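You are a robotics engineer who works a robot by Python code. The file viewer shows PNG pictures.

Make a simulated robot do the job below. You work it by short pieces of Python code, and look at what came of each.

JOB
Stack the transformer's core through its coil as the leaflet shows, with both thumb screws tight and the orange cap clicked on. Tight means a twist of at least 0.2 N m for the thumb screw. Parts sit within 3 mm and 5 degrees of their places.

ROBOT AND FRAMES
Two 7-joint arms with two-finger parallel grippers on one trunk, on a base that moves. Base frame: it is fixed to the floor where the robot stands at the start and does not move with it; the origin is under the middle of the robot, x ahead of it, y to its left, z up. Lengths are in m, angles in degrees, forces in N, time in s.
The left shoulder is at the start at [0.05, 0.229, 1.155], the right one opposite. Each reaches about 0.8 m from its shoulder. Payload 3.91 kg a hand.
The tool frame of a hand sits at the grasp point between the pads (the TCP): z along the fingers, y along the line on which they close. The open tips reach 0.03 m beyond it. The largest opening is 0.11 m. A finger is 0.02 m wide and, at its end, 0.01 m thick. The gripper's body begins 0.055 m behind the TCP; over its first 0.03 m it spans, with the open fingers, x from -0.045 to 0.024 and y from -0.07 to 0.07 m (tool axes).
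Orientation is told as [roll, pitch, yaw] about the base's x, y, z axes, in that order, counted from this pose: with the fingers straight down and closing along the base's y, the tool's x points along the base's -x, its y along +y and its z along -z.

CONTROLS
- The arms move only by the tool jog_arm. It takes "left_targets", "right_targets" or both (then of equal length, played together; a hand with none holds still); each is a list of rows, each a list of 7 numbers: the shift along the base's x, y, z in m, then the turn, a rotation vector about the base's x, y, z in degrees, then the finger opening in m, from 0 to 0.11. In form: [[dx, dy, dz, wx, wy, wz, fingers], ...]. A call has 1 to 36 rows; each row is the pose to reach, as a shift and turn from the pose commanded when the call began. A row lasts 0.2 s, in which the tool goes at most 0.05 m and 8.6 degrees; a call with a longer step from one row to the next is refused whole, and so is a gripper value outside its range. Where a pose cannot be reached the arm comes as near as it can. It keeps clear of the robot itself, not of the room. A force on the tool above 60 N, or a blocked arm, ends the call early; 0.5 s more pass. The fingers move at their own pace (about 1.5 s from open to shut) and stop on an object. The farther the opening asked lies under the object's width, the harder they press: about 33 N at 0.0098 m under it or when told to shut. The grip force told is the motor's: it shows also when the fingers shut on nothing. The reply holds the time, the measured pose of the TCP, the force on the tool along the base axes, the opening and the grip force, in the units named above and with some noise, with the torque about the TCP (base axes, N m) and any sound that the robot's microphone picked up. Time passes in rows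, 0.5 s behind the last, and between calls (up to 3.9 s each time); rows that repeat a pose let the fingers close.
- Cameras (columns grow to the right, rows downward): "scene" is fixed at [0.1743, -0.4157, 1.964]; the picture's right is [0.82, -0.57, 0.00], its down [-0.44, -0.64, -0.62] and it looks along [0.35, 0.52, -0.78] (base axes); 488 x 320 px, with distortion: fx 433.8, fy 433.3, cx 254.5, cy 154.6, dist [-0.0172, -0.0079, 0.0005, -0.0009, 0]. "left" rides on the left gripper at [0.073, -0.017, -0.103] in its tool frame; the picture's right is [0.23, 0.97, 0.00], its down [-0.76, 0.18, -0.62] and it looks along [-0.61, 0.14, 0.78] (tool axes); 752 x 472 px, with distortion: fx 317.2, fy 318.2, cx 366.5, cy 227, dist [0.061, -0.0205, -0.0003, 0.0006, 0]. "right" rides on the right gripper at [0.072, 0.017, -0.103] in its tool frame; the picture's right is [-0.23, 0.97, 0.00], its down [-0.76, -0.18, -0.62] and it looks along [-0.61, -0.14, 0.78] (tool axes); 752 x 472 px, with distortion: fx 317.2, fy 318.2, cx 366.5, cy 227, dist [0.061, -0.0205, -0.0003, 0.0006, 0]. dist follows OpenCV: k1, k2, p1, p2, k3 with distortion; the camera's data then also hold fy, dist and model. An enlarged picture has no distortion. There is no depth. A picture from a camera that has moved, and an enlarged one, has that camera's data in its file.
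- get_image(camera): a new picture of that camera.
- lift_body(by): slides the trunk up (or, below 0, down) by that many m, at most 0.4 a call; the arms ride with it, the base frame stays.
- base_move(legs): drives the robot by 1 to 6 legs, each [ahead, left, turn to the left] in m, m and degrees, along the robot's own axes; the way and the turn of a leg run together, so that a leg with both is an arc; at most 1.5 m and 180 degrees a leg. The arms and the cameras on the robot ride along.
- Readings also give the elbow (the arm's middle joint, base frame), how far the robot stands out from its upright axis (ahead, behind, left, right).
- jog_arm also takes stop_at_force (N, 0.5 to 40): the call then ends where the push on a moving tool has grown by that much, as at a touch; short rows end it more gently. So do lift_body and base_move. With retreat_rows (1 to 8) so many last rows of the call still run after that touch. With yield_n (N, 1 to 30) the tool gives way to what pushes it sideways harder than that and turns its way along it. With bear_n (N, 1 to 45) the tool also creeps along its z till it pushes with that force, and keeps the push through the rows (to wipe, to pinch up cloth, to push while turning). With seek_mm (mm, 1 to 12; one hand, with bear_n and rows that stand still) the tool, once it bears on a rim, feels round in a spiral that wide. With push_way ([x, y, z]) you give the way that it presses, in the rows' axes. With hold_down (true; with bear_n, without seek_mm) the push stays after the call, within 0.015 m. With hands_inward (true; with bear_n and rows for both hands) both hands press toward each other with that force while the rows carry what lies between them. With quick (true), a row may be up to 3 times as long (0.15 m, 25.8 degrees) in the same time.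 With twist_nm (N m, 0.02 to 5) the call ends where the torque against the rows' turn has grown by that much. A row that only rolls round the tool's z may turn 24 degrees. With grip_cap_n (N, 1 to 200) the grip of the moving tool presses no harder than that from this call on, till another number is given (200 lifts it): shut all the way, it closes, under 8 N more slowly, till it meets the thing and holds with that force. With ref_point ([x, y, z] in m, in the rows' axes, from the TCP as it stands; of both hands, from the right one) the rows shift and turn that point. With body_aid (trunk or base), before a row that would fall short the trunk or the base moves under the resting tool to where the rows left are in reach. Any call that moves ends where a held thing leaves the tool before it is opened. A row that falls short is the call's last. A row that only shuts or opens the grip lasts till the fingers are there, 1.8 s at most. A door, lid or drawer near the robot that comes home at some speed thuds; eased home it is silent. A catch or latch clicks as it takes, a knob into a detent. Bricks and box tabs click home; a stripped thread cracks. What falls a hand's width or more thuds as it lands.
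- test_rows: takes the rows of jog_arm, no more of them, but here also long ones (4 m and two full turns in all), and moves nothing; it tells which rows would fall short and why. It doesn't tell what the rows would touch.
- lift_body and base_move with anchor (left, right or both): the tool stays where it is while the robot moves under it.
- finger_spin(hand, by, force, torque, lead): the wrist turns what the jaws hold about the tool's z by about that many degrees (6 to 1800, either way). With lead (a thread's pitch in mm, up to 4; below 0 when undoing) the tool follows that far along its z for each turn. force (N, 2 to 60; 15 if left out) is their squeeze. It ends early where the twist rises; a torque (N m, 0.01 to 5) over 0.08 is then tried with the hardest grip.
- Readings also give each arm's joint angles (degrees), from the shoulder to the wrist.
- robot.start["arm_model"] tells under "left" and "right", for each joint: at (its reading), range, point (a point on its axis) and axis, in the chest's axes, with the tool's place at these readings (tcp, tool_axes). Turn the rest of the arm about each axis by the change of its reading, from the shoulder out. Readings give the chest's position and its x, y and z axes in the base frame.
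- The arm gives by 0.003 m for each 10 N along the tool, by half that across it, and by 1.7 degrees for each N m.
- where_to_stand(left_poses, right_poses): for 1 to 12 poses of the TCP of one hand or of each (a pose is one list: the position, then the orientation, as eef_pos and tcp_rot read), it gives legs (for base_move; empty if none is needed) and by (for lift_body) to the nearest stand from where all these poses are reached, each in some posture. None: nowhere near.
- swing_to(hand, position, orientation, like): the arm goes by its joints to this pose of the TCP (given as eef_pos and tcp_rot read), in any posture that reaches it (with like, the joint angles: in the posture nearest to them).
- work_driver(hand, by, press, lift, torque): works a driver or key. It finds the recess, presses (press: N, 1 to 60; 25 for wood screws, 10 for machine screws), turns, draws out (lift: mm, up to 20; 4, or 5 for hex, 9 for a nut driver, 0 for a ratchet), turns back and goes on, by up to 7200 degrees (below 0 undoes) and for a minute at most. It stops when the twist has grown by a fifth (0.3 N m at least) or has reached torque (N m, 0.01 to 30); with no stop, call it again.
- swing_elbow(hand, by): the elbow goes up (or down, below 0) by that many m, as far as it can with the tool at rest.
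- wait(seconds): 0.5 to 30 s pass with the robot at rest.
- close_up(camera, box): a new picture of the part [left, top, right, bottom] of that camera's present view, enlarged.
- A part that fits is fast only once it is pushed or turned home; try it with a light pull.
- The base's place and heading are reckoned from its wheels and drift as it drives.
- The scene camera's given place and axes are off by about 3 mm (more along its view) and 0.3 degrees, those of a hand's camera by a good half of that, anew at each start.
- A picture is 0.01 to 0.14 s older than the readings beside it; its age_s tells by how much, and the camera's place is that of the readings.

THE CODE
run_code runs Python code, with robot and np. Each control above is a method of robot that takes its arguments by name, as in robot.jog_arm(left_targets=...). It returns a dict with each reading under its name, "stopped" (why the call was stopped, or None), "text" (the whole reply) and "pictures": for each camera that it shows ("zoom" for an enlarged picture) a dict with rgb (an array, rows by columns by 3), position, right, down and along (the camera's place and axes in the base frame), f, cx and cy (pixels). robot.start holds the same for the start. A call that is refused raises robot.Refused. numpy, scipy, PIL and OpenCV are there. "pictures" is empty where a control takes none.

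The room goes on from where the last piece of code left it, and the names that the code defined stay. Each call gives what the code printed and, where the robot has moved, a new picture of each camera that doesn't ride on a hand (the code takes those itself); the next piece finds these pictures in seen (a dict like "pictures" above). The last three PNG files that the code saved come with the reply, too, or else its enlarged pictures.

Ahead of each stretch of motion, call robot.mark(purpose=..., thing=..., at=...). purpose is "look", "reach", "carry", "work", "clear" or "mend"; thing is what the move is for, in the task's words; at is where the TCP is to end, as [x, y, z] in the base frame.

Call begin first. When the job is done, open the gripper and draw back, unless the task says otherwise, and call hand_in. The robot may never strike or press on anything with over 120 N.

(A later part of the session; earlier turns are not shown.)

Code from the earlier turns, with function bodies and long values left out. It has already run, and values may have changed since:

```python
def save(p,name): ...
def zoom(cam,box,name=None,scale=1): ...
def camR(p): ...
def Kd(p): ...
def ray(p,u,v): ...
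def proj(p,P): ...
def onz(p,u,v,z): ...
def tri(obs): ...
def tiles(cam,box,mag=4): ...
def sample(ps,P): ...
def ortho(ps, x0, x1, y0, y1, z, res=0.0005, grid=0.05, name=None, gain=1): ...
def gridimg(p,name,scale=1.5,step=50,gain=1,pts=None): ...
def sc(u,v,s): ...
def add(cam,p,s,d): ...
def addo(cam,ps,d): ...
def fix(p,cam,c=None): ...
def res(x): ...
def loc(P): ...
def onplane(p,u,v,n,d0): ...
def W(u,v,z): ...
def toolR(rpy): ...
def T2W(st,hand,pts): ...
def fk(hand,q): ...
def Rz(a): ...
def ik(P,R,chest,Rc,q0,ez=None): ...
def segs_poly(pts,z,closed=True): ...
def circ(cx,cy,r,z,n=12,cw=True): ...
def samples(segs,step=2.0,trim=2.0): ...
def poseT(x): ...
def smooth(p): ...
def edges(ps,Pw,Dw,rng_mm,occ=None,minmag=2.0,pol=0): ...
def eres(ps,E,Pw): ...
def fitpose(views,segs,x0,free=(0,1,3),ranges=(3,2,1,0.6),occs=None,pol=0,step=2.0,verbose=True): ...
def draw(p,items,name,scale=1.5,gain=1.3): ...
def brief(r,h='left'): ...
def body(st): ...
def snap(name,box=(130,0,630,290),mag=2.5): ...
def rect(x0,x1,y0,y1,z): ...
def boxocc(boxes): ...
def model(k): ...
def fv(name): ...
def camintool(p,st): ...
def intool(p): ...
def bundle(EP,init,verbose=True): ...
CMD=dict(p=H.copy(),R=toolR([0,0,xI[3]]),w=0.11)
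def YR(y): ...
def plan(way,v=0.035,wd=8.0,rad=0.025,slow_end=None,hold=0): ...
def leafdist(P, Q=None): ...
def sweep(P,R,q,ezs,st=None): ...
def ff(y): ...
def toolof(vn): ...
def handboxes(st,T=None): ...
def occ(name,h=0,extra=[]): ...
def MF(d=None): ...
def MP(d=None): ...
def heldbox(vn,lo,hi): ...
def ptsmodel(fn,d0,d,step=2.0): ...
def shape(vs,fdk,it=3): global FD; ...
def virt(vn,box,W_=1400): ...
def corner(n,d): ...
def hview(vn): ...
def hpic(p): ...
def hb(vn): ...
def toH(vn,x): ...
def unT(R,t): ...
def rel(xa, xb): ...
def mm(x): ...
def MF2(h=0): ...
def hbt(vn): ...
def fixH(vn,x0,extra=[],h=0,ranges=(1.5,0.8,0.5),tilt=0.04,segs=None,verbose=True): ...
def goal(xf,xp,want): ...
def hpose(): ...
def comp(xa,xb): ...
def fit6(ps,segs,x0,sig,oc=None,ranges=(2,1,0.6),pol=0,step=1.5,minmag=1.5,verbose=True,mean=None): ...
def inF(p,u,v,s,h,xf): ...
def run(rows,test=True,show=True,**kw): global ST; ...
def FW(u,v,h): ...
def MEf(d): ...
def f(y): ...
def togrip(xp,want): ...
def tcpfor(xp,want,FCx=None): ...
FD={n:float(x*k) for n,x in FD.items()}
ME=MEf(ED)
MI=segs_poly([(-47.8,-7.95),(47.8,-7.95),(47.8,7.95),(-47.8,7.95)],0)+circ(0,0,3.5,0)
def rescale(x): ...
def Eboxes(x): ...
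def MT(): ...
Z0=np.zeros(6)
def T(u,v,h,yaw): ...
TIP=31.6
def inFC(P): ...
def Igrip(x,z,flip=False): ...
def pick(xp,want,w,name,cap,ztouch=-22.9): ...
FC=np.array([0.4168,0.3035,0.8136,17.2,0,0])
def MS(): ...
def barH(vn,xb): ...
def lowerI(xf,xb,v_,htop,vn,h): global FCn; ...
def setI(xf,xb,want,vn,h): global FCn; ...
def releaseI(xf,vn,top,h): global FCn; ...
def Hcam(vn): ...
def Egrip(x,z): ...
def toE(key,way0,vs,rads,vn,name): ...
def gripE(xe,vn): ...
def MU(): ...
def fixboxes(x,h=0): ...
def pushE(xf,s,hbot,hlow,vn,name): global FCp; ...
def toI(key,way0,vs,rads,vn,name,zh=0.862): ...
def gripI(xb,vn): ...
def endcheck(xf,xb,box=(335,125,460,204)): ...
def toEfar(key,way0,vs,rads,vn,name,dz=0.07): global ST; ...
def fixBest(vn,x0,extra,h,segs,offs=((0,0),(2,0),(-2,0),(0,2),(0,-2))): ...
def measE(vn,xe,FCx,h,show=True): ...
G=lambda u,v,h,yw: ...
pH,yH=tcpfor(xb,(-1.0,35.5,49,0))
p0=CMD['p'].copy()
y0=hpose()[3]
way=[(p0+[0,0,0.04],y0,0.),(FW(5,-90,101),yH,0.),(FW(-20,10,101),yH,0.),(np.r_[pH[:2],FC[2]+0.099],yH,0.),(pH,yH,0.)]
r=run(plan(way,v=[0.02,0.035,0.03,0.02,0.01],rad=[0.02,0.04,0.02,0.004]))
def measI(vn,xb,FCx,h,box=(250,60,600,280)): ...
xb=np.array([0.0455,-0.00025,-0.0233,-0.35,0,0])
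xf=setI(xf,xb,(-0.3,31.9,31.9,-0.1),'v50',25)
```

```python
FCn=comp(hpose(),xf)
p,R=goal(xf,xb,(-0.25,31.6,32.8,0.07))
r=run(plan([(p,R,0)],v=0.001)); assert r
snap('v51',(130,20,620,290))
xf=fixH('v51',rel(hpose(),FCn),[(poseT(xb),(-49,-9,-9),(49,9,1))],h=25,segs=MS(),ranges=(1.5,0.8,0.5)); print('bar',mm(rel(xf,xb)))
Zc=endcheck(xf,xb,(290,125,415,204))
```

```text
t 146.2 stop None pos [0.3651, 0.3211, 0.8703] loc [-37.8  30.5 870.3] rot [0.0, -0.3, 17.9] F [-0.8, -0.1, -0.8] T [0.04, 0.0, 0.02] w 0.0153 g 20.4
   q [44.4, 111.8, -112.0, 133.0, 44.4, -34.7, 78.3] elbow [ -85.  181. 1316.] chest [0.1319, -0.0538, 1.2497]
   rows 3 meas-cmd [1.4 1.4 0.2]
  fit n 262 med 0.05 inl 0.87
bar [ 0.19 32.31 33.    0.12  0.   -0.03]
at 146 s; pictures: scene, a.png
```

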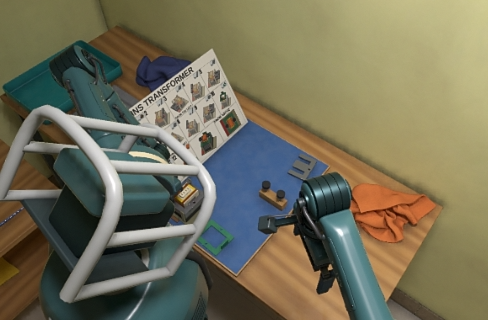

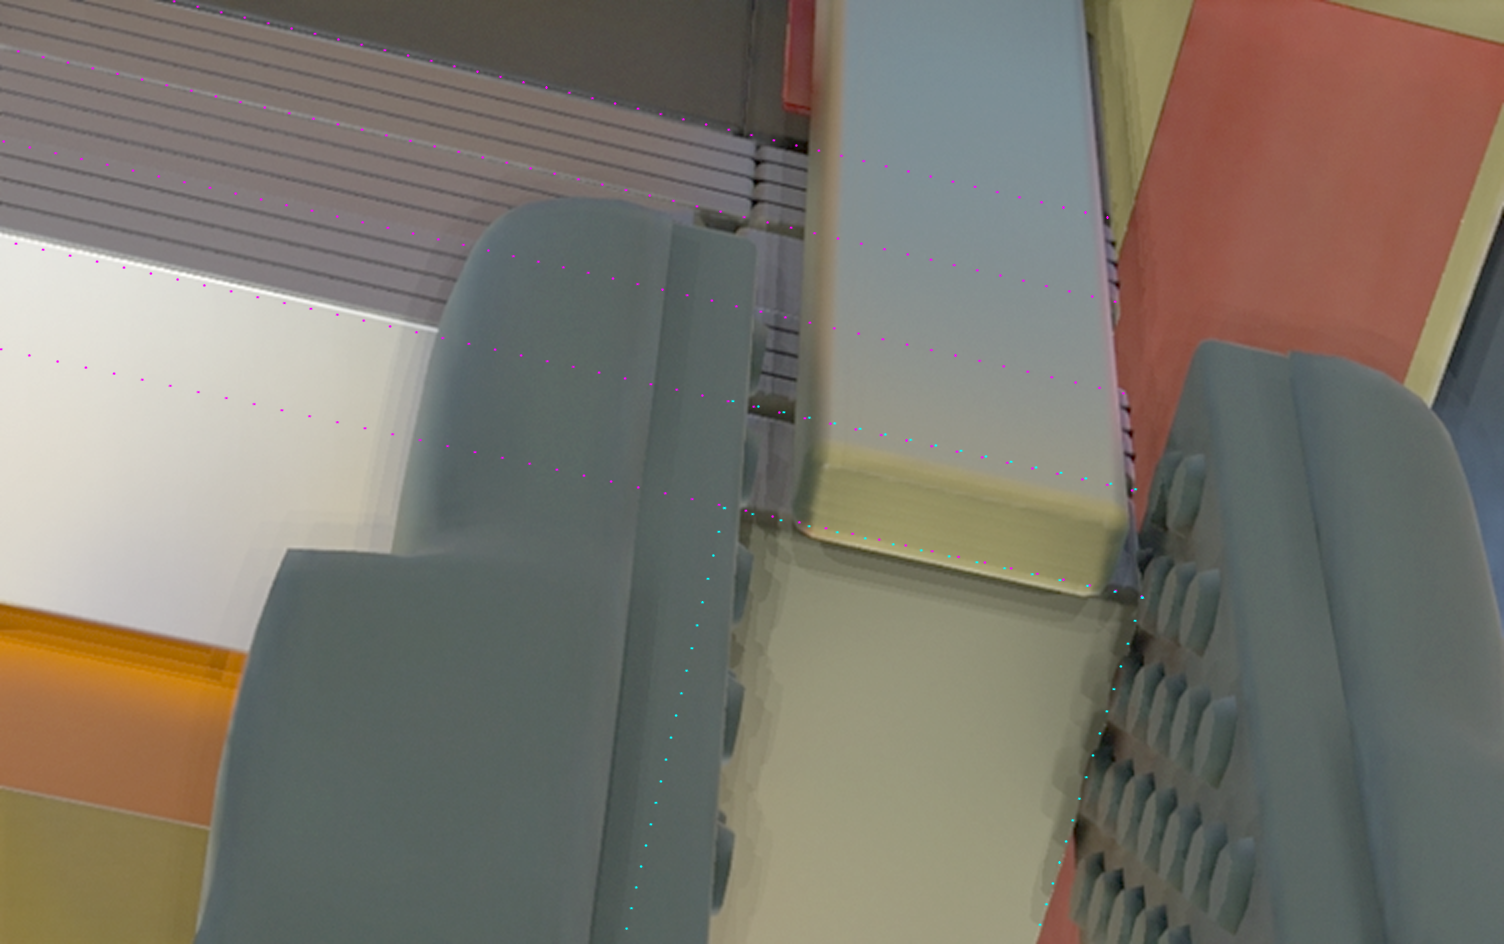

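```python
p,R=goal(xf,xb,(-0.15,31.75,32.7,0.12)); r=run(plan([(p,R,0)],v=0.001),show=False); assert r
snap('v52',(130,20,620,290))
xf=fixH('v52',rel(hpose(),FCn),[(poseT(xb),(-49,-9,-9),(49,9,1))],h=25,segs=MS(),ranges=(1.5,0.8,0.5)); print('bar',mm(rel(xf,xb)))
xf=releaseI(xf,'v53',(-42,36,TIP+68,0),33)
xf=fixBest('v53',rel(hpose(),FCn),[],33,MS())
xi=fit6(hview('v53'),MI,comp(xf,np.array([0,0.032,0.0325,0,0,0])),[2,2,0.01,2,0.01,0.01],oc=lambda x:boxocc(hb('v53')+fixboxes(xf)),pol=0,ranges=(1,0.6)); print('bar',mm(rel(xf,xi)))
Za=hpic(zoom('left',[200,60,480,236])); draw(Za,[(MS(),xf,(255,0,255)),(MI,xi,(0,255,255))],'b.png',1.8,gain=1.5)
xe=toEfar('E2',[(FW(60,-10,102),-10,0.038)],[0.035],[0.04],'v54','fourth E plate (step 9)')
```

```text
fit n 260 med 0.04 inl 0.87
bar [-0.24 31.71 32.99  0.07  0.   -0.03]
t 148.5 stop None pos [0.3673, 0.3236, 0.9129] loc [-34.9  32.2 912.9] rot [0.0, -0.3, 17.3] F [0.2, -0.1, 0.4] T [-0.01, -0.02, -0.01] w 0.04 g 0.1
   q [40.0, 120.4, -102.9, 138.0, 55.3, -35.3, 68.4] elbow [-115.  182. 1355.] chest [0.132, -0.0538, 1.2497]
   rows 6 meas-cmd [ 1.4 -0.8 -0.2]
  fit n 387 med 0.08 inl 0.83
  best inliers 268
  fit n 140 med 0.15 inl 0.78
bar [ 0.49 32.08 32.5   0.15 -0.   -0.  ]
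t 151.7 stop None pos [0.8115, 0.2091, 0.9126] loc [ 354.6 -210.1  912.6] rot [-0.2, -0.2, -65.2] F [-0.6, -0.1, -0.5] T [0.02, 0.02, -0.01] w 0.0377 g 0.2
   q [64.6, 42.9, -66.0, 42.4, 73.4, -80.6, -50.1] elbow [  97.  -70. 1158.] chest [0.132, -0.0536, 1.2522]
   rows 14 meas-cmd [ 1.1  1.1 -0.4]
t 153.2 stop None pos [0.8105, 0.208, 0.8426] loc [ 353.3 -210.9  842.6] rot [0.2, -0.3, -65.1] F [-0.7, -0.4, 0.8] T [-0.03, -0.04, 0.04] w 0.0377 g 0.0
   q [65.8, 43.6, -69.6, 43.0, 75.9, -79.4, -49.4] elbow [  97.  -66. 1090.] chest [0.1327, -0.0546, 1.1831]
  fit n 249 med 0.06 inl 0.93
E in hand [ 17.14   0.61 -43.96  89.85   0.02  -0.  ]
at 153 s; pictures: scene, b.png, a.png
```

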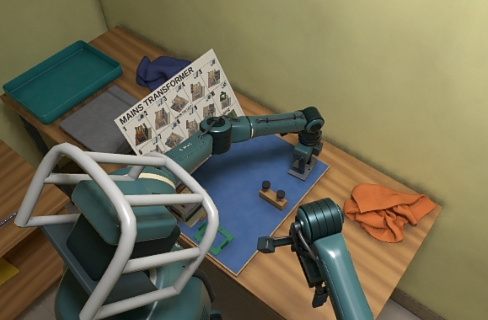

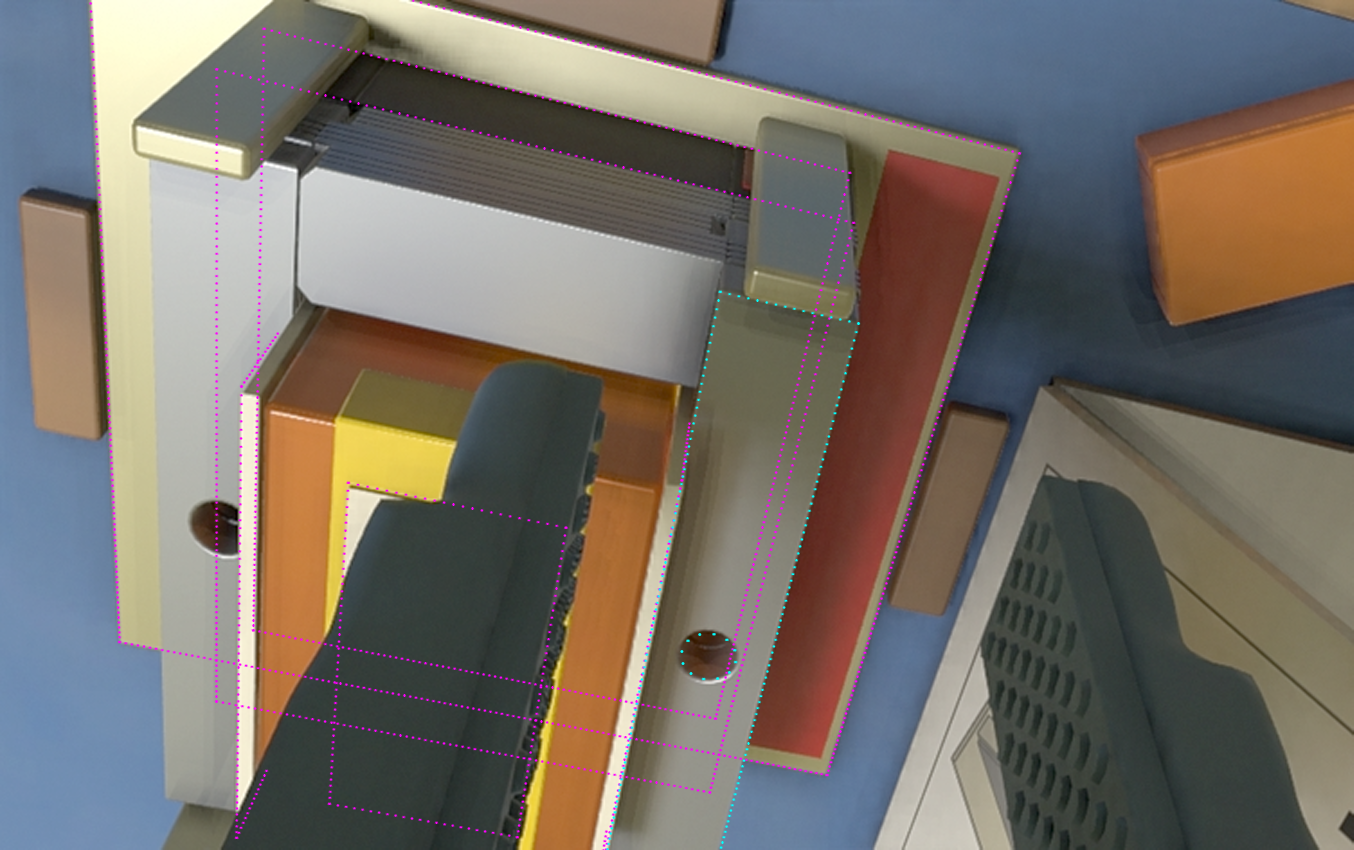

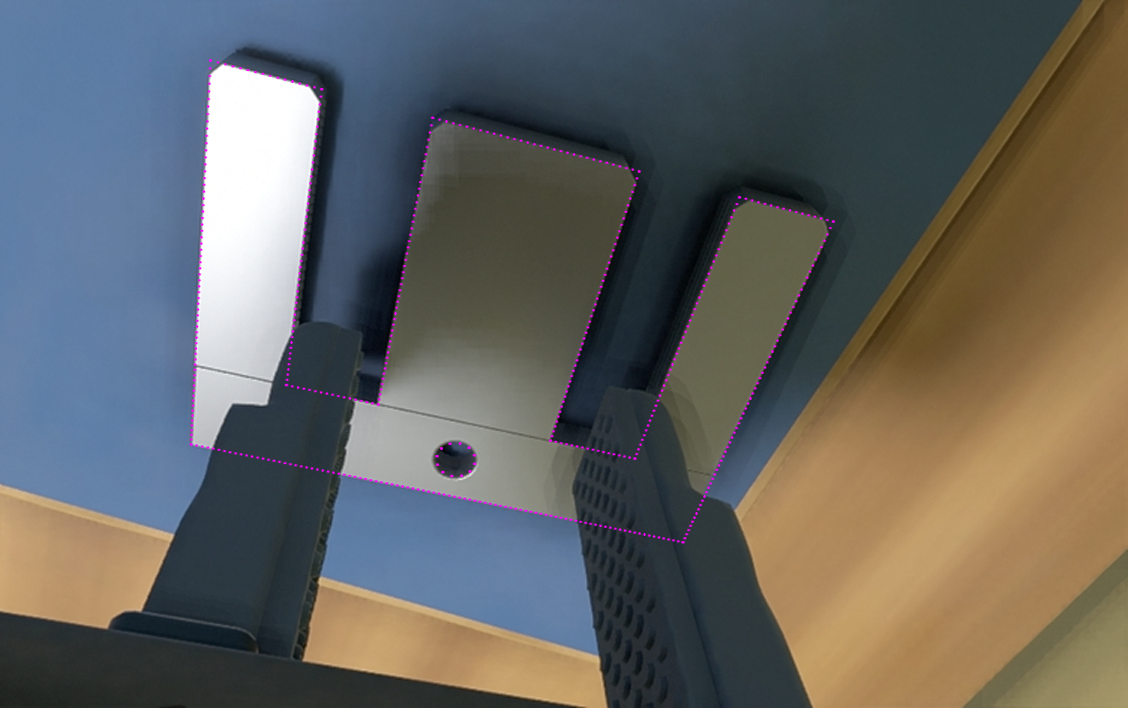

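```python
xe=gripE(xe,'v55')
robot.mark(purpose='carry',thing='fourth E plate into the coil from the right (step 9)',at=list(FW(0,-35,56)))
ST=robot.lift_body(by=0.075); brief(ST); assert not ST['stopped']; CMD['p']=CMD['p']+[0,0,0.075]
pH,yH=tcpfor(xe,(0,-84,61,0))
way=[(FW(240,-100,94),yH,0.),(FW(90,-72,90),yH,0.),(pH,yH,0.)]
r=run(plan(way,v=[0.035,0.035,0.025],rad=[0.06,0.04])); assert r and not r['stopped']
xe,xf=measE('v56',xe,FC,24.5)
```

```text
t 154.8 stop None pos [0.8103, 0.212, 0.8222] loc [ 354.3 -207.   822.2] rot [0.2, -0.3, -65.1] F [0.3, -0.5, 2.5] T [0.02, 0.1, -0.03] w 0.0377 g 0.0
   q [64.2, 41.8, -69.2, 39.1, 75.8, -77.0, -51.5] elbow [  94.  -72. 1083.] chest [0.1325, -0.0547, 1.1831]
   rows 7 meas-cmd [0.4 1.4 0.6]
t 155.5 stop None pos [0.8101, 0.2116, 0.8221] loc [ 354.  -207.3  822.1] rot [0.1, -0.3, -65.0] F [-0.2, -0.4, 4.4] T [-0.01, 0.01, -0.01] w 0.0314 g 32.6
   q [64.2, 41.8, -69.2, 39.1, 75.8, -77.1, -51.5] elbow [  94.  -72. 1083.] chest [0.1324, -0.0548, 1.1831]
   rows 2 meas-cmd [0.2 1.  0.5]
  fit n 223 med 0.07 inl 0.92
E in hand [ 20.29   0.11 -23.2   90.02   0.06  -0.11]
t 156.9 stop None pos [0.8098, 0.2115, 0.8949] loc [ 353.7 -207.3  894.9] rot [0.1, -0.3, -65.1] F [0.2, 1.1, -2.9] T [-0.02, 0.01, 0.01] w 0.0314 g 33.5
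   q [64.1, 41.9, -69.4, 39.3, 75.8, -76.9, -51.4] elbow [  96.  -75. 1152.] chest [0.1322, -0.0545, 1.2558]
t 160.2 stop None pos [0.4364, 0.243, 0.8956] loc [  6.9 -65.4 895.6] rot [0.0, -0.2, -72.1] F [-0.3, -0.6, -2.9] T [0.02, 0.01, -0.01] w 0.0314 g 32.9
   q [34.2, 99.6, -83.5, 135.8, 56.0, -51.5, -5.1] elbow [ -32.  160. 1283.] chest [0.1324, -0.0542, 1.2541]
   rows 14 meas-cmd [ 0.9  0.4 -2.2]
  fit n 222 med 0.05 inl 0.92
  best inliers 87
E in hand [ 20.45   0.11 -23.49  89.95   0.06  -0.16] E in fixture [  0.92 -84.25  59.64   0.52   0.05  -0.16]
at 160 s; pictures: scene, a.png
```

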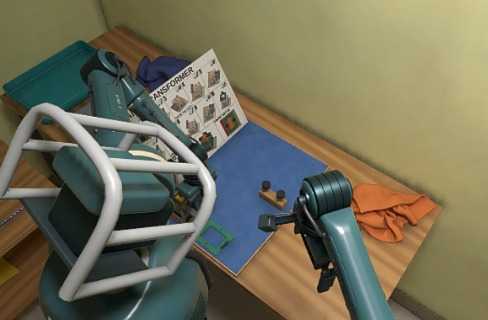

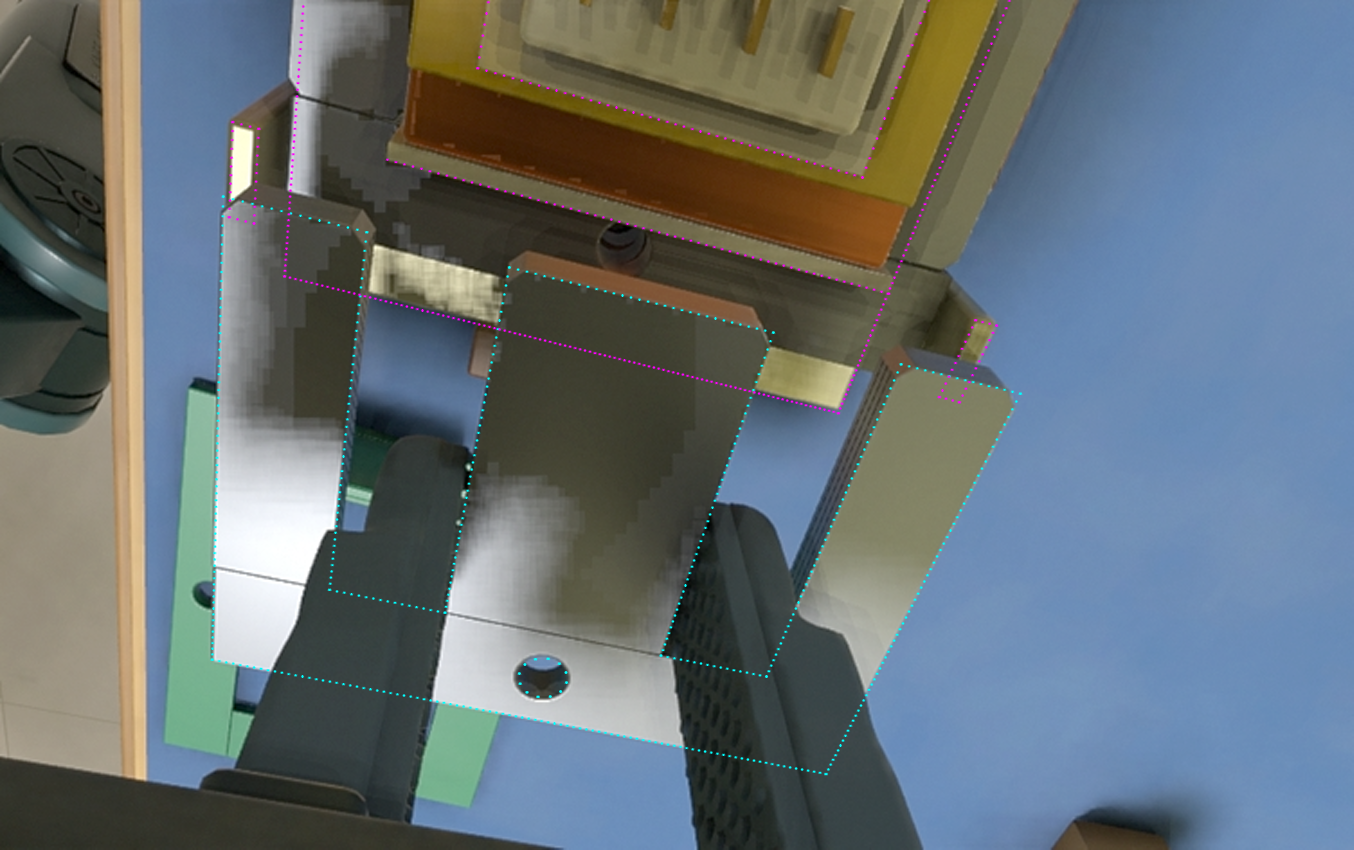

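```python
FCR=comp(hpose(),xf)
p,R=goal(xf,xe,(-0.1,-81.8,31.8,0)); p1=p.copy(); p1[2]=CMD['p'][2]-0.008; p2=p+[0,0,0.003]
r=run(plan([(p1,R,0),(p2,R,0),(p,R,0)],v=[0.004,0.005,0.001],rad=0),stop_at_force=3.5); assert r
xe,xf=measE('v57',xe,FCR,24.5)
```

```text
t 162.3 stop None pos [0.4339, 0.2466, 0.8701] loc [  5.6 -61.2 870.1] rot [0.0, -0.1, -72.5] F [-1.2, -0.2, 1.2] T [0.04, -0.01, 0.01] w 0.0314 g 33.0
   q [32.0, 96.1, -85.7, 132.2, 51.4, -49.0, -3.3] elbow [ -22.  155. 1271.] chest [0.1322, -0.0544, 1.2542]
   rows 10 meas-cmd [-0.1  1.9  0.1]
  fit n 197 med 0.07 inl 0.88
  best inliers 105
E in hand [ 20.47   0.11 -23.5   89.98   0.14  -0.21] E in fixture [ -0.96 -80.56  32.55  -0.04   0.14  -0.21]
at 162 s; pictures: scene, a.png
```

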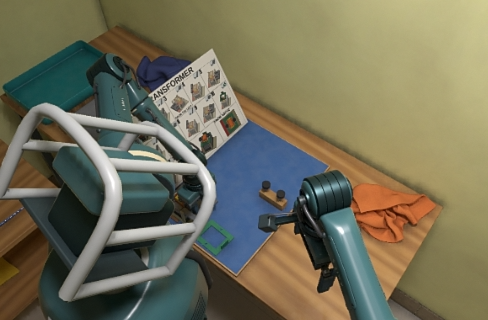

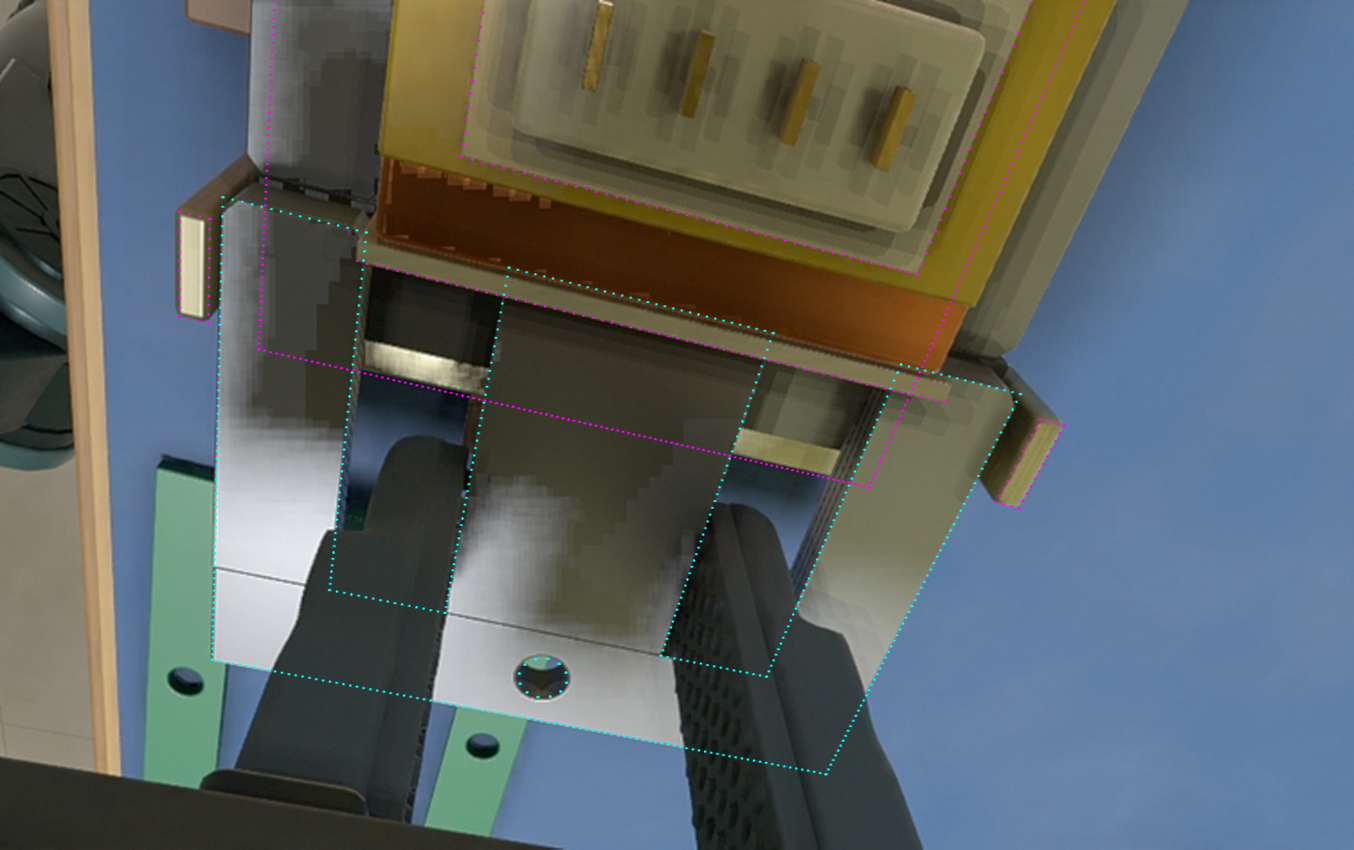

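```python
FCR=comp(hpose(),xf)
way=[(*goal(xf,xe,(0,-80.4,33.1,0)),0),(*goal(xf,xe,(0,-75,33.1,0)),0),(*goal(xf,xe,(0,-56.2,33.1,0)),0)]
r=run(plan(way,v=[0.0012,0.002,0.004],rad=0.0005),stop_at_force=8); assert r
xe,xf=measE('v58',xe,FCR,24.5)
```

```text
t 164.8 stop None pos [0.4278, 0.2685, 0.8699] loc [  6.3 -38.5 869.9] rot [0.0, -0.2, -72.5] F [-0.6, -2.0, -0.5] T [0.02, -0.12, 0.0] w 0.0314 g 32.9
   q [30.5, 100.0, -87.0, 131.1, 52.3, -44.0, -6.7] elbow [ -32.  162. 1283.] chest [0.1322, -0.0544, 1.2541]
   rows 10 meas-cmd [-0.2  0.2 -0.6]
  fit n 128 med 0.05 inl 0.86
  best inliers 167
E in hand [ 20.51   0.07 -23.55  89.96   0.12  -0.17] E in fixture [  0.28 -56.18  32.32   0.09   0.12  -0.17]
at 165 s; pictures: scene, a.png
```

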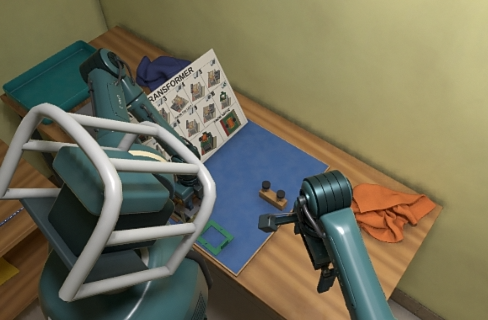

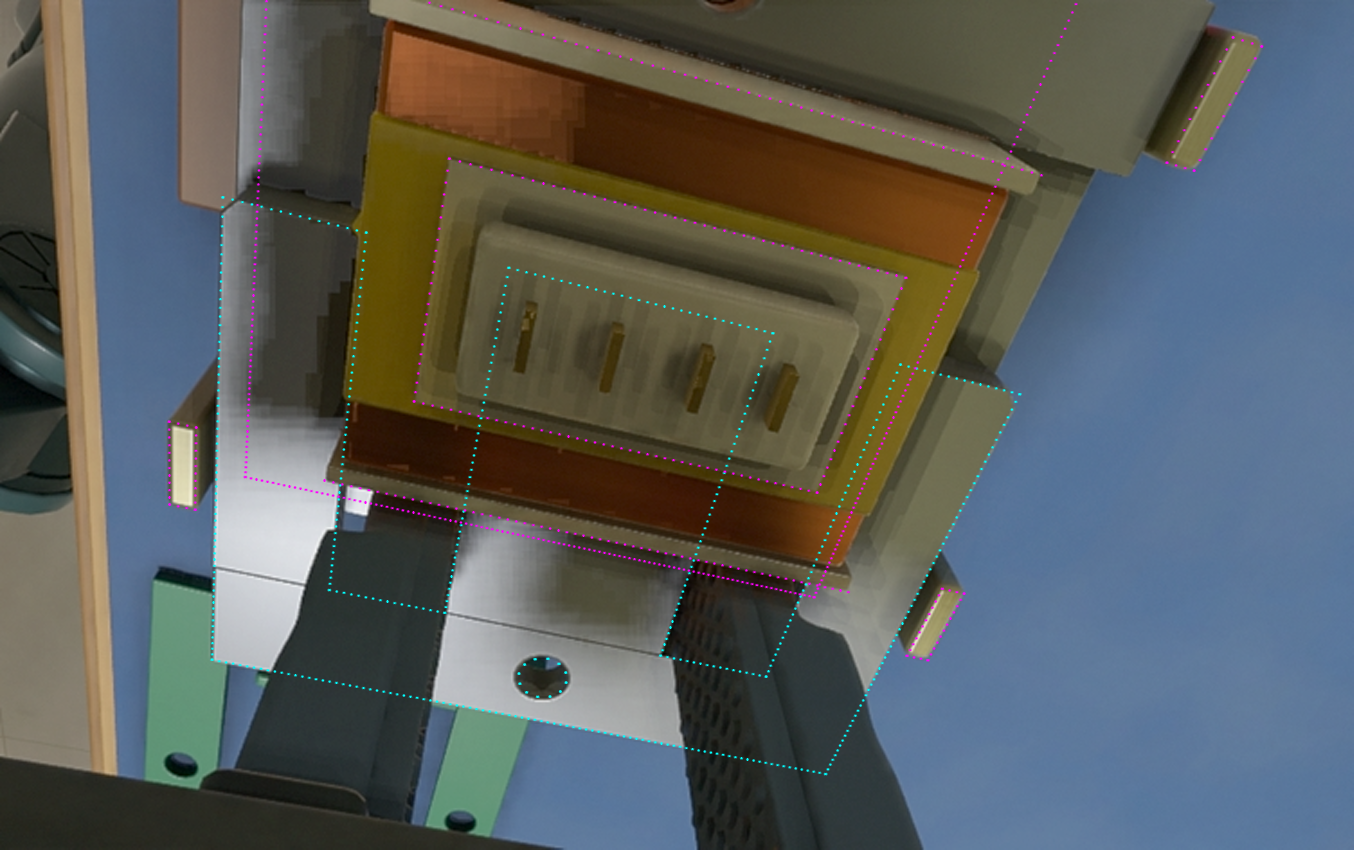

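```python
def pushE(xf,s,hbot,hlow,vn,name):
    global FCp
    FCp=comp(hpose(),xf); yw=90*s; cur=rel(xf,Z0)*1000
    G=lambda u,v,h:goal(xf,Z0,(u,v,h,yw))
    CMD['w']=0.038
    way=[(*G(cur[0],cur[1]+0.7*s,TIP+hbot+13),0.038),(*G(0,77*s,TIP+hbot+13),0.05),(*G(0,76.8*s,TIP+hbot+2),0.05)]
    rows=[[0,0,0,0,0,0,0.038]]+plan(way,v=[0.007,0.013,0.005],rad=0.003)
    way2=[(*G(0,66*s,TIP+hbot+1),0.05),(*G(0,55*s,TIP+hlow),0.05),(*G(0,52*s,TIP+hlow),0.05),(*G(0,48.8*s,TIP+hlow),0.05)]
    robot.mark(purpose='reach',thing='back of the '+name,at=list(way[-1][0]))
    r=run(rows); assert r and not r['stopped']
    robot.mark(purpose='work',thing='push the '+name+' home',at=list(way2[-1][0]))
    r=run(plan(way2,v=[0.004,0.005,0.002,0.001],rad=0.001),stop_at_force=7); assert r
    snap(vn,(150,0,650,290))
    xf=fixBest(vn,rel(hpose(),FCp),[],hbot+8,MU()); print('tcp in fixture',mm(rel(xf,Z0)))
    xp=fit6(hview(vn),ME,comp(xf,np.array([0,0.032*s,(hbot+8.1)/1000,90+90*s,0,0])),[2,2,0.01,2,0.01,0.01],oc=lambda x:boxocc(hb(vn)+fixboxes(xf)),pol=0,ranges=(1.5,0.8,0.5)); print('E',mm(rel(xf,xp)))
    Za=hpic(zoom('left',[170,0,650,300])); draw(Za,[(ME,xp,(0,255,255)),(MU(),xf,(255,0,255))],'a.png',1.8,gain=1.3)
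    return xf
xf=pushE(xf,-1,24.3,-2,'v59','fourth E plate')
```

```text
t 167.7 stop None pos [0.4394, 0.2278, 0.8713] loc [  5.2 -80.8 871.3] rot [0.1, -0.1, -73.0] F [-0.4, 0.6, 0.7] T [-0.01, 0.01, 0.0] w 0.05 g 0.1
   q [31.8, 93.6, -83.4, 132.8, 51.5, -52.3, -1.9] elbow [ -14.  150. 1255.] chest [0.1322, -0.0544, 1.2541]
   rows 9 meas-cmd [-0.1 -1.1 -1.3]
t 170.3 stop stopped in row 10 (left hand): the force on the tool changed by as much as was asked; the commanded pose now lies on the row's line, as far along as the tool got pos [0.4344, 0.2481, 0.8482] loc [  6.5 -59.9 848.2] rot [0.0, 0.0, -73.0] F [-0.5, 0.7, 2.2] T [-0.04, 0.09, -0.01] w 0.0499 g 0.1
   q [29.1, 93.2, -85.6, 128.9, 48.6, -47.2, -2.2] elbow [ -16.  154. 1254.] chest [0.1321, -0.0545, 1.2541]
   rows 15 meas-cmd [ 0.6 -0.1  0.1]
  best inliers 105
tcp in fixture [ -0.82 -57.8   34.82 -90.42   0.    -0.  ]
  fit n 70 med 0.09 inl 0.79
E [ -0.33 -32.84  32.4   -0.75   0.    -0.  ]
at 170 s; pictures: scene, a.png
```

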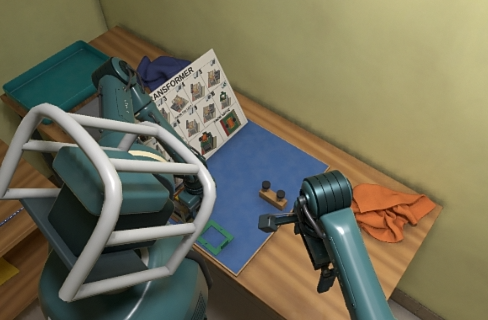

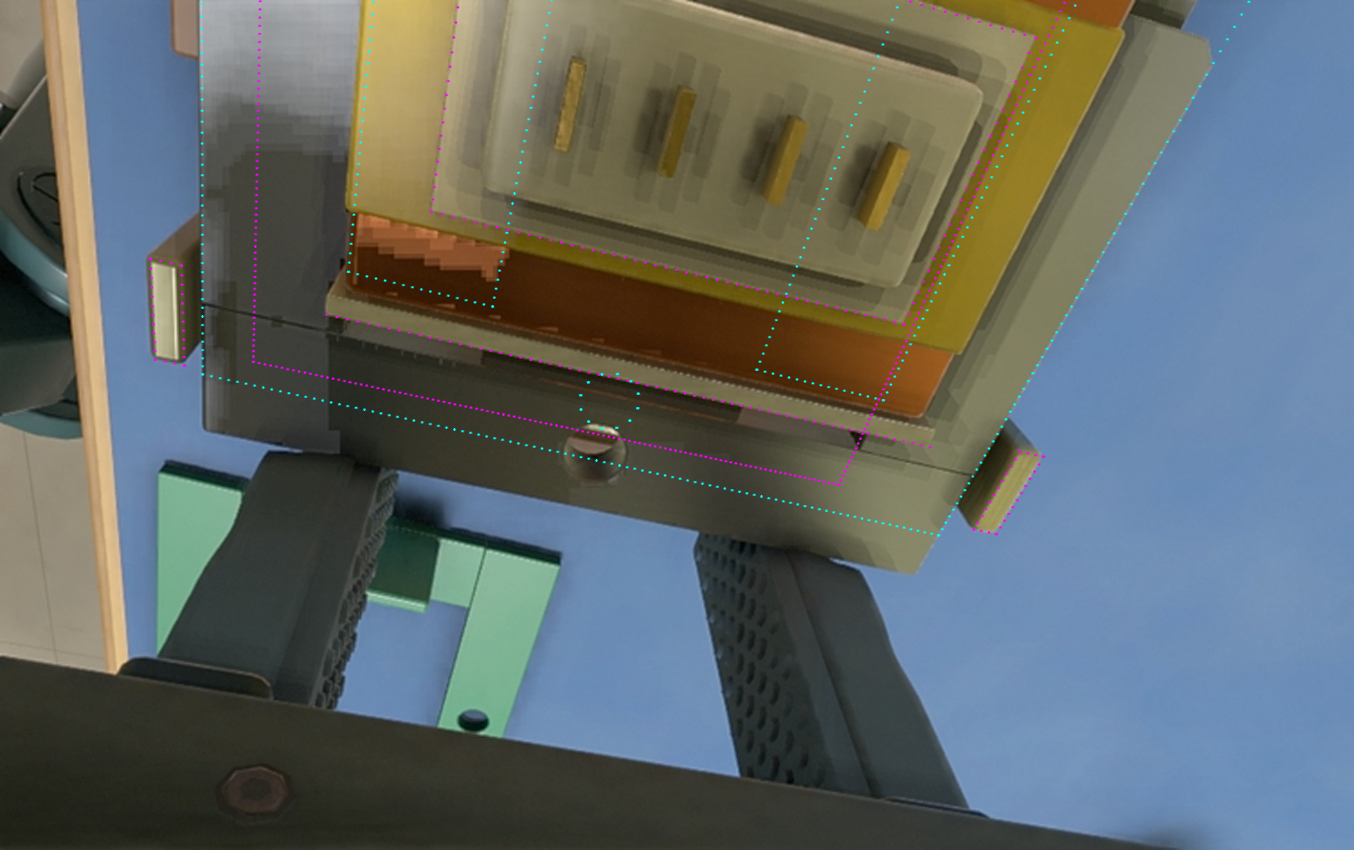

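```python
print(CMD)
print({k:ST[k] for k in ST if k not in('pictures','text')})
p=robot.get_image(camera='left')
from PIL import Image
Image.fromarray(p['pictures']['left']['rgb']).save('a.png')
p2=robot.get_image(camera='scene')
Image.fromarray(p2['pictures']['scene']['rgb']).resize((976,640)).save('b.png')
```

```text
{'p': array([0.4338, 0.2482, 0.8481]), 'R': array([[-0.2851,  0.9585,  0.    ],
       [ 0.9585,  0.2851,  0.    ],
       [ 0.    ,  0.    , -1.    ]]), 'w': 0.05}
{'stopped': "stopped in row 10 (left hand): the force on the tool changed by as much as was asked; the commanded pose now lies on the row's line, as far along as the tool got", 'time': 170.3, 'left_eef_pos': [0.4344, 0.2481, 0.8482], 'left_tcp_rot': [0.0, 0.0, -73.0], 'left_contact_force': [-0.5, 0.7, 2.2], 'left_torque': [-0.04, 0.09, -0.01], 'left_gripper_width': 0.0499, 'left_gripper_force': 0.1, 'left_joint angles': [29.1, 93.2, -85.6, 128.9, 48.6, -47.2, -2.2], 'left_elbow': [0.3487, 0.4453, 1.2542], 'right_eef_pos': [0.4585, -0.1863, 1.2449], 'right_tcp_rot': [0.0, 0.0, -18.2], 'right_contact_force': [-0.2, -0.6, 0.4], 'right_torque': [0.0, 0.0, -0.03], 'right_gripper_width': 0.1095, 'right_gripper_force': 0.0, 'right_joint angles': [103.2, 18.0, -70.1, 104.3, -70.9, 109.3, -88.2], 'right_elbow': [0.3594, -0.45, 1.3278], "left joints allow a turn about the tool's z of": [170.0, -170.0], 'trunk travel left (down, up)': [-0.474, 0.029], 'robot x, y, heading': [0.1338, -0.0538, -18.0], 'stands out': [0.409, 0.295, 0.601, 0.368], 'chest position': [0.1321, -0.0545, 1.2541], 'chest axes': [[0.9503, -0.3112, 0.0], [0.3112, 0.9503, 0.0002], [-0.0001, -0.0002, 1.0]], 'stopped in row 10 (left hand)': "the force on the tool changed by as much as was asked; the commanded pose now lies on the row's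 line, as far along as the tool got"}
at 170 s; pictures: a.png, b.png
```

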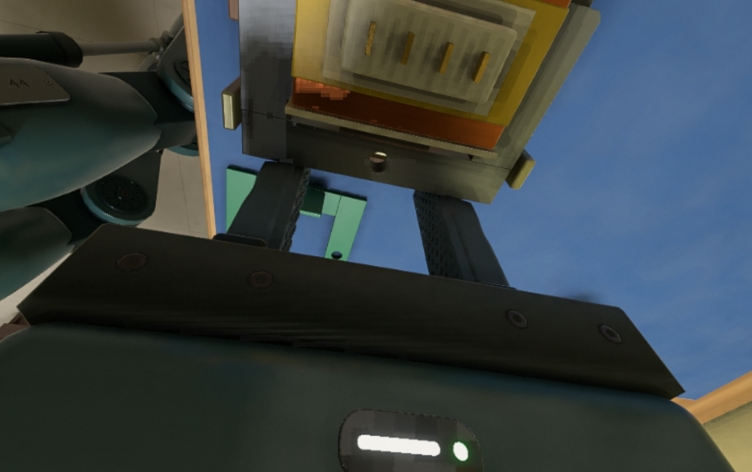

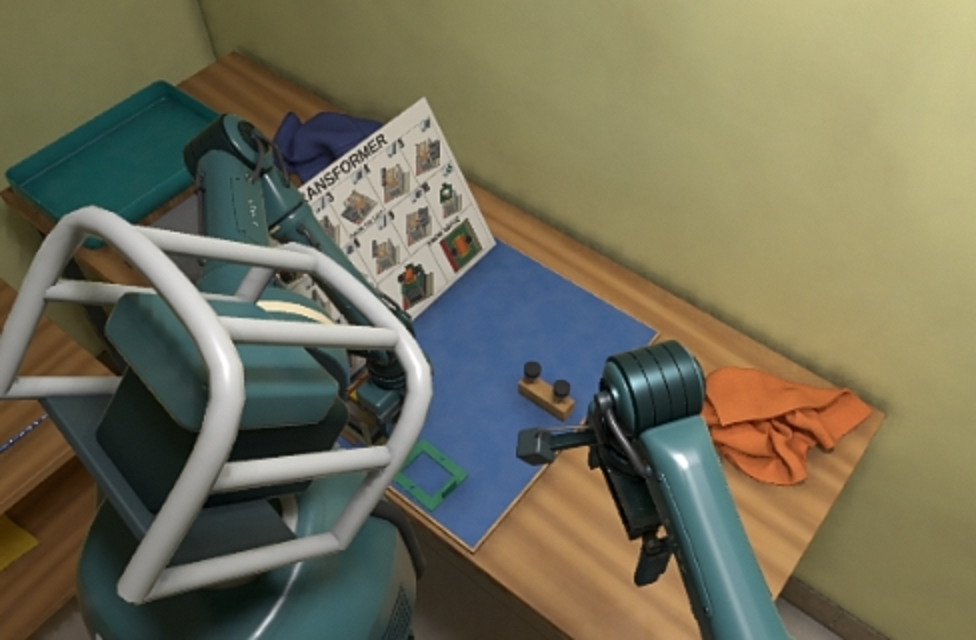

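```python
zoom('left',[200,60,560,290],'a.png',2)
```

```text
at 170 s; pictures: a.png
```

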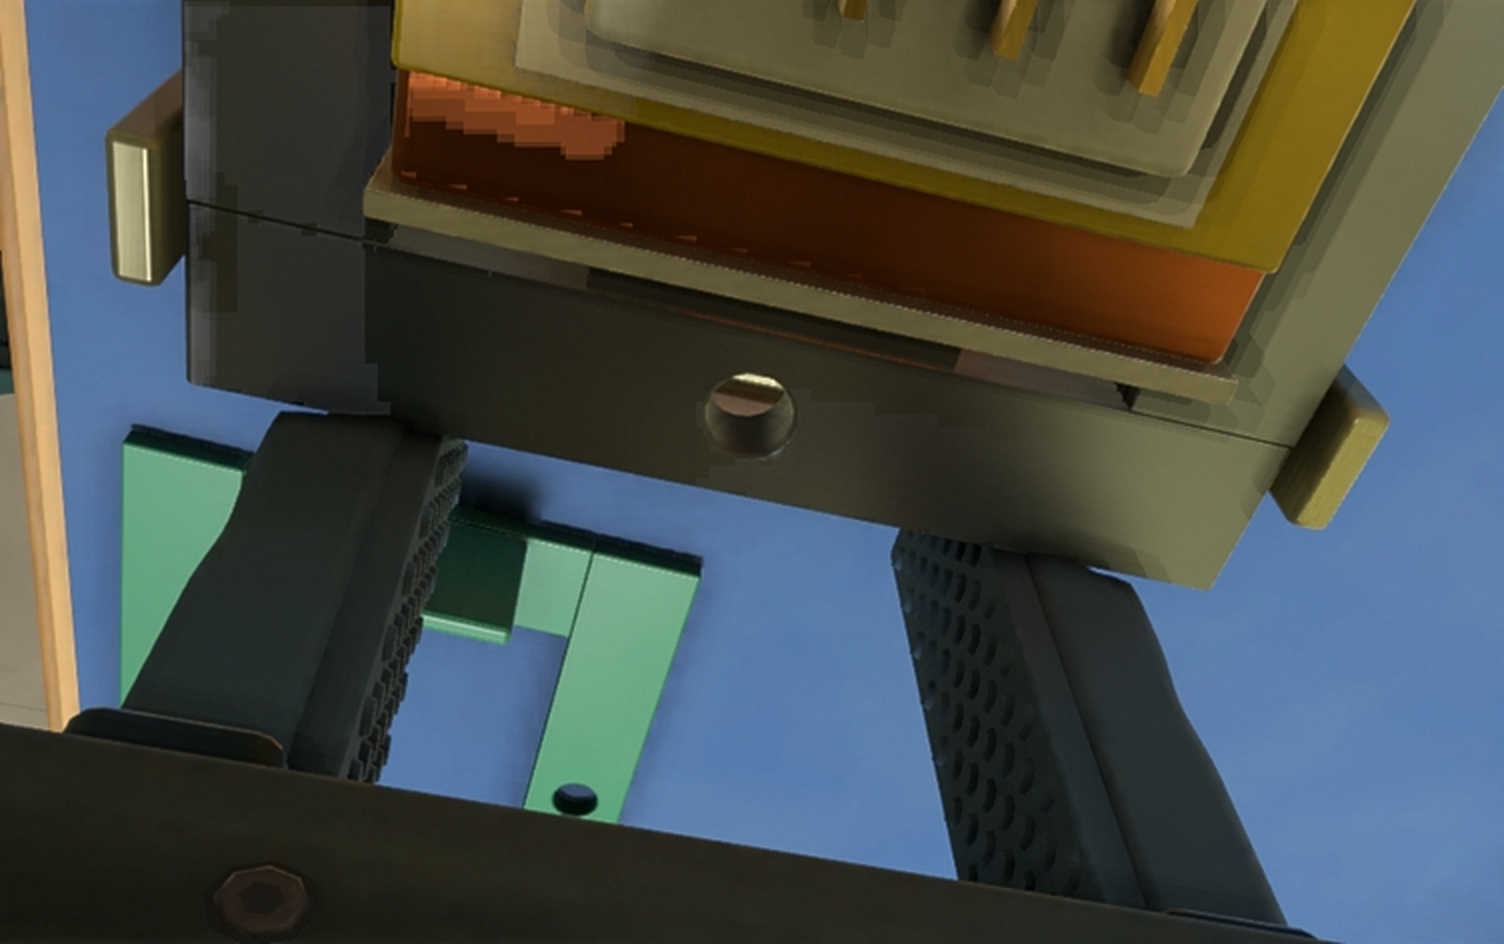

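```python
print(FD); print(ME); print(mm(xf), mm(rel(xf,Z0)))
```

```text
{'wu': 23.10451483066224, 'wv': 11.982798687175782, 'wh': 48.498599888038015, 'fu': 31.746012577668473, 'fv': 23.5219031575226, 'fh': 48.36523484827983, 'hr': 3.5, 'a': 16.0, 'bu': 55.89004899542829, 'bv': 62.305210582418574, 'bh': -21.459092120097313, 'kh': -21.15169829732715, 'pu0': 49.3, 'pu1': 52.5, 'pv0': 26.5, 'pv1': 37.8, 'ph': 36.03970534216681, 'wi': 16.475605499122917, 'wt': 33.25896834182257, 'pu': 51.05951800712803, 'pv': 32.1633392040193}
[((-47.95, -7.98, 0), (47.95, -7.98, 0)), ((47.95, -7.98, 0), (47.95, 55.6, 0)), ((47.95, 55.6, 0), (32.2, 55.6, 0)), ((32.2, 55.6, 0), (32.2, 7.95, 0)), ((32.2, 7.95, 0), (15.93, 7.95, 0)), ((15.93, 7.95, 0), (15.93, 55.6, 0)), ((15.93, 55.6, 0), (-15.93, 55.6, 0)), ((-15.93, 55.6, 0), (-15.93, 7.95, 0)), ((-15.93, 7.95, 0), (-32.2, 7.95, 0)), ((-32.2, 7.95, 0), (-32.2, 55.6, 0)), ((-32.2, 55.6, 0), (-47.95, 55.6, 0)), ((-47.95, 55.6, 0), (-47.95, -7.98, 0)), ((np.float64(3.5822485290788113), np.float64(0.0), 0), (np.float64(3.102318228851689), np.float64(-1.7911242645394054), 0)), ((np.float64(3.102318228851689), np.float64(-1.7911242645394054), 0), (np.float64(1.791124264539406), np.float64(-3.1023182288516886), 0)), ((np.float64(1.791124264539406), np.float64(-3.1023182288516886), 0), (np.float64(2.1934945974433403e-16), np.float64(-3.5822485290788113), 0)), ((np.float64(2.1934945974433403e-16), np.float64(-3.5822485290788113), 0), (np.float64(-1.7911242645394048), np.float64(-3.102318228851689), 0)), ((np.float64(-1.7911242645394048), np.float64(-3.102318228851689), 0), (np.float64(-3.102318228851688), np.float64(-1.7911242645394068), 0)), ((np.float64(-3.102318228851688), np.float64(-1.7911242645394068), 0), (np.float64(-3.5822485290788113), np.float64(-4.3869891948866806e-16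), 0)), ((np.float64(-3.5822485290788113), np.float64(-4.3869891948866806e-16), 0), (np.float64(-3.1023182288516895), np.float64(1.7911242645394048), 0)), ((np.float64(-3.1023182288516895), np.float64(1.7911242645394048), 0), (np.float64(-1.7911242645394072), np.float64(3.102318228851688), 0)), ((np.float64(-1.7911242645394072), np.float64(3.102318228851688), 0), (np.float64(-6.58048379233002e-16), np.float64(3.5822485290788113), 0)), ((np.float64(-6.58048379233002e-16), np.float64(3.5822485290788113), 0), (np.float64(1.7911242645394032), np.float64(3.1023182288516904), 0)), ((np.float64(1.7911242645394032), np.float64(3.1023182288516904), 0), (np.float64(3.102318228851688), np.float64(1.7911242645394072), 0)), ((np.float64(3.102318228851688), np.float64(1.7911242645394072), 0), (np.float64(3.5822485290788113), np.float64(0.0), 0))]
[-57.8    0.39 -34.82  90.42   0.     0.  ] [ -0.82 -57.8   34.82 -90.42   0.    -0.  ]
at 170 s; pictures: none, as the robot has not moved
```

```python
snap('v60',(150,0,650,290))
xf=fixBest('v60',xf,[],32,MU()); print('tcp in fixture',mm(rel(xf,Z0)))
for v0 in (-38,-39,-40):
    xp=fit6(hview('v60'),ME,comp(xf,np.array([0,v0/1000,32.4/1000,0,0,0])),[2,2,1,2,1,1],oc=lambda x:boxocc(hb('v60')+fixboxes(xf)),pol=0,ranges=(1.5,0.8,0.5)); print('E',mm(rel(xf,xp)))
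Za=hpic(zoom('left',[170,0,650,300])); draw(Za,[(ME,xp,(0,255,255)),(MU(),xf,(255,0,255))],'a.png',1.8,gain=1.6)
```

```text
best inliers 105
tcp in fixture [ -0.83 -57.79  34.84 -90.43   0.    -0.  ]
  fit n 119 med 0.06 inl 0.78
E [ -0.32 -39.9   32.58  -0.52   0.38   0.28]
  fit n 146 med 0.04 inl 0.88
E [ -0.35 -39.94  32.53  -0.49   0.44   0.22]
  fit n 146 med 0.04 inl 0.89
E [ -0.35 -39.96  32.52  -0.48   0.46   0.2 ]
at 170 s; pictures: a.png
```

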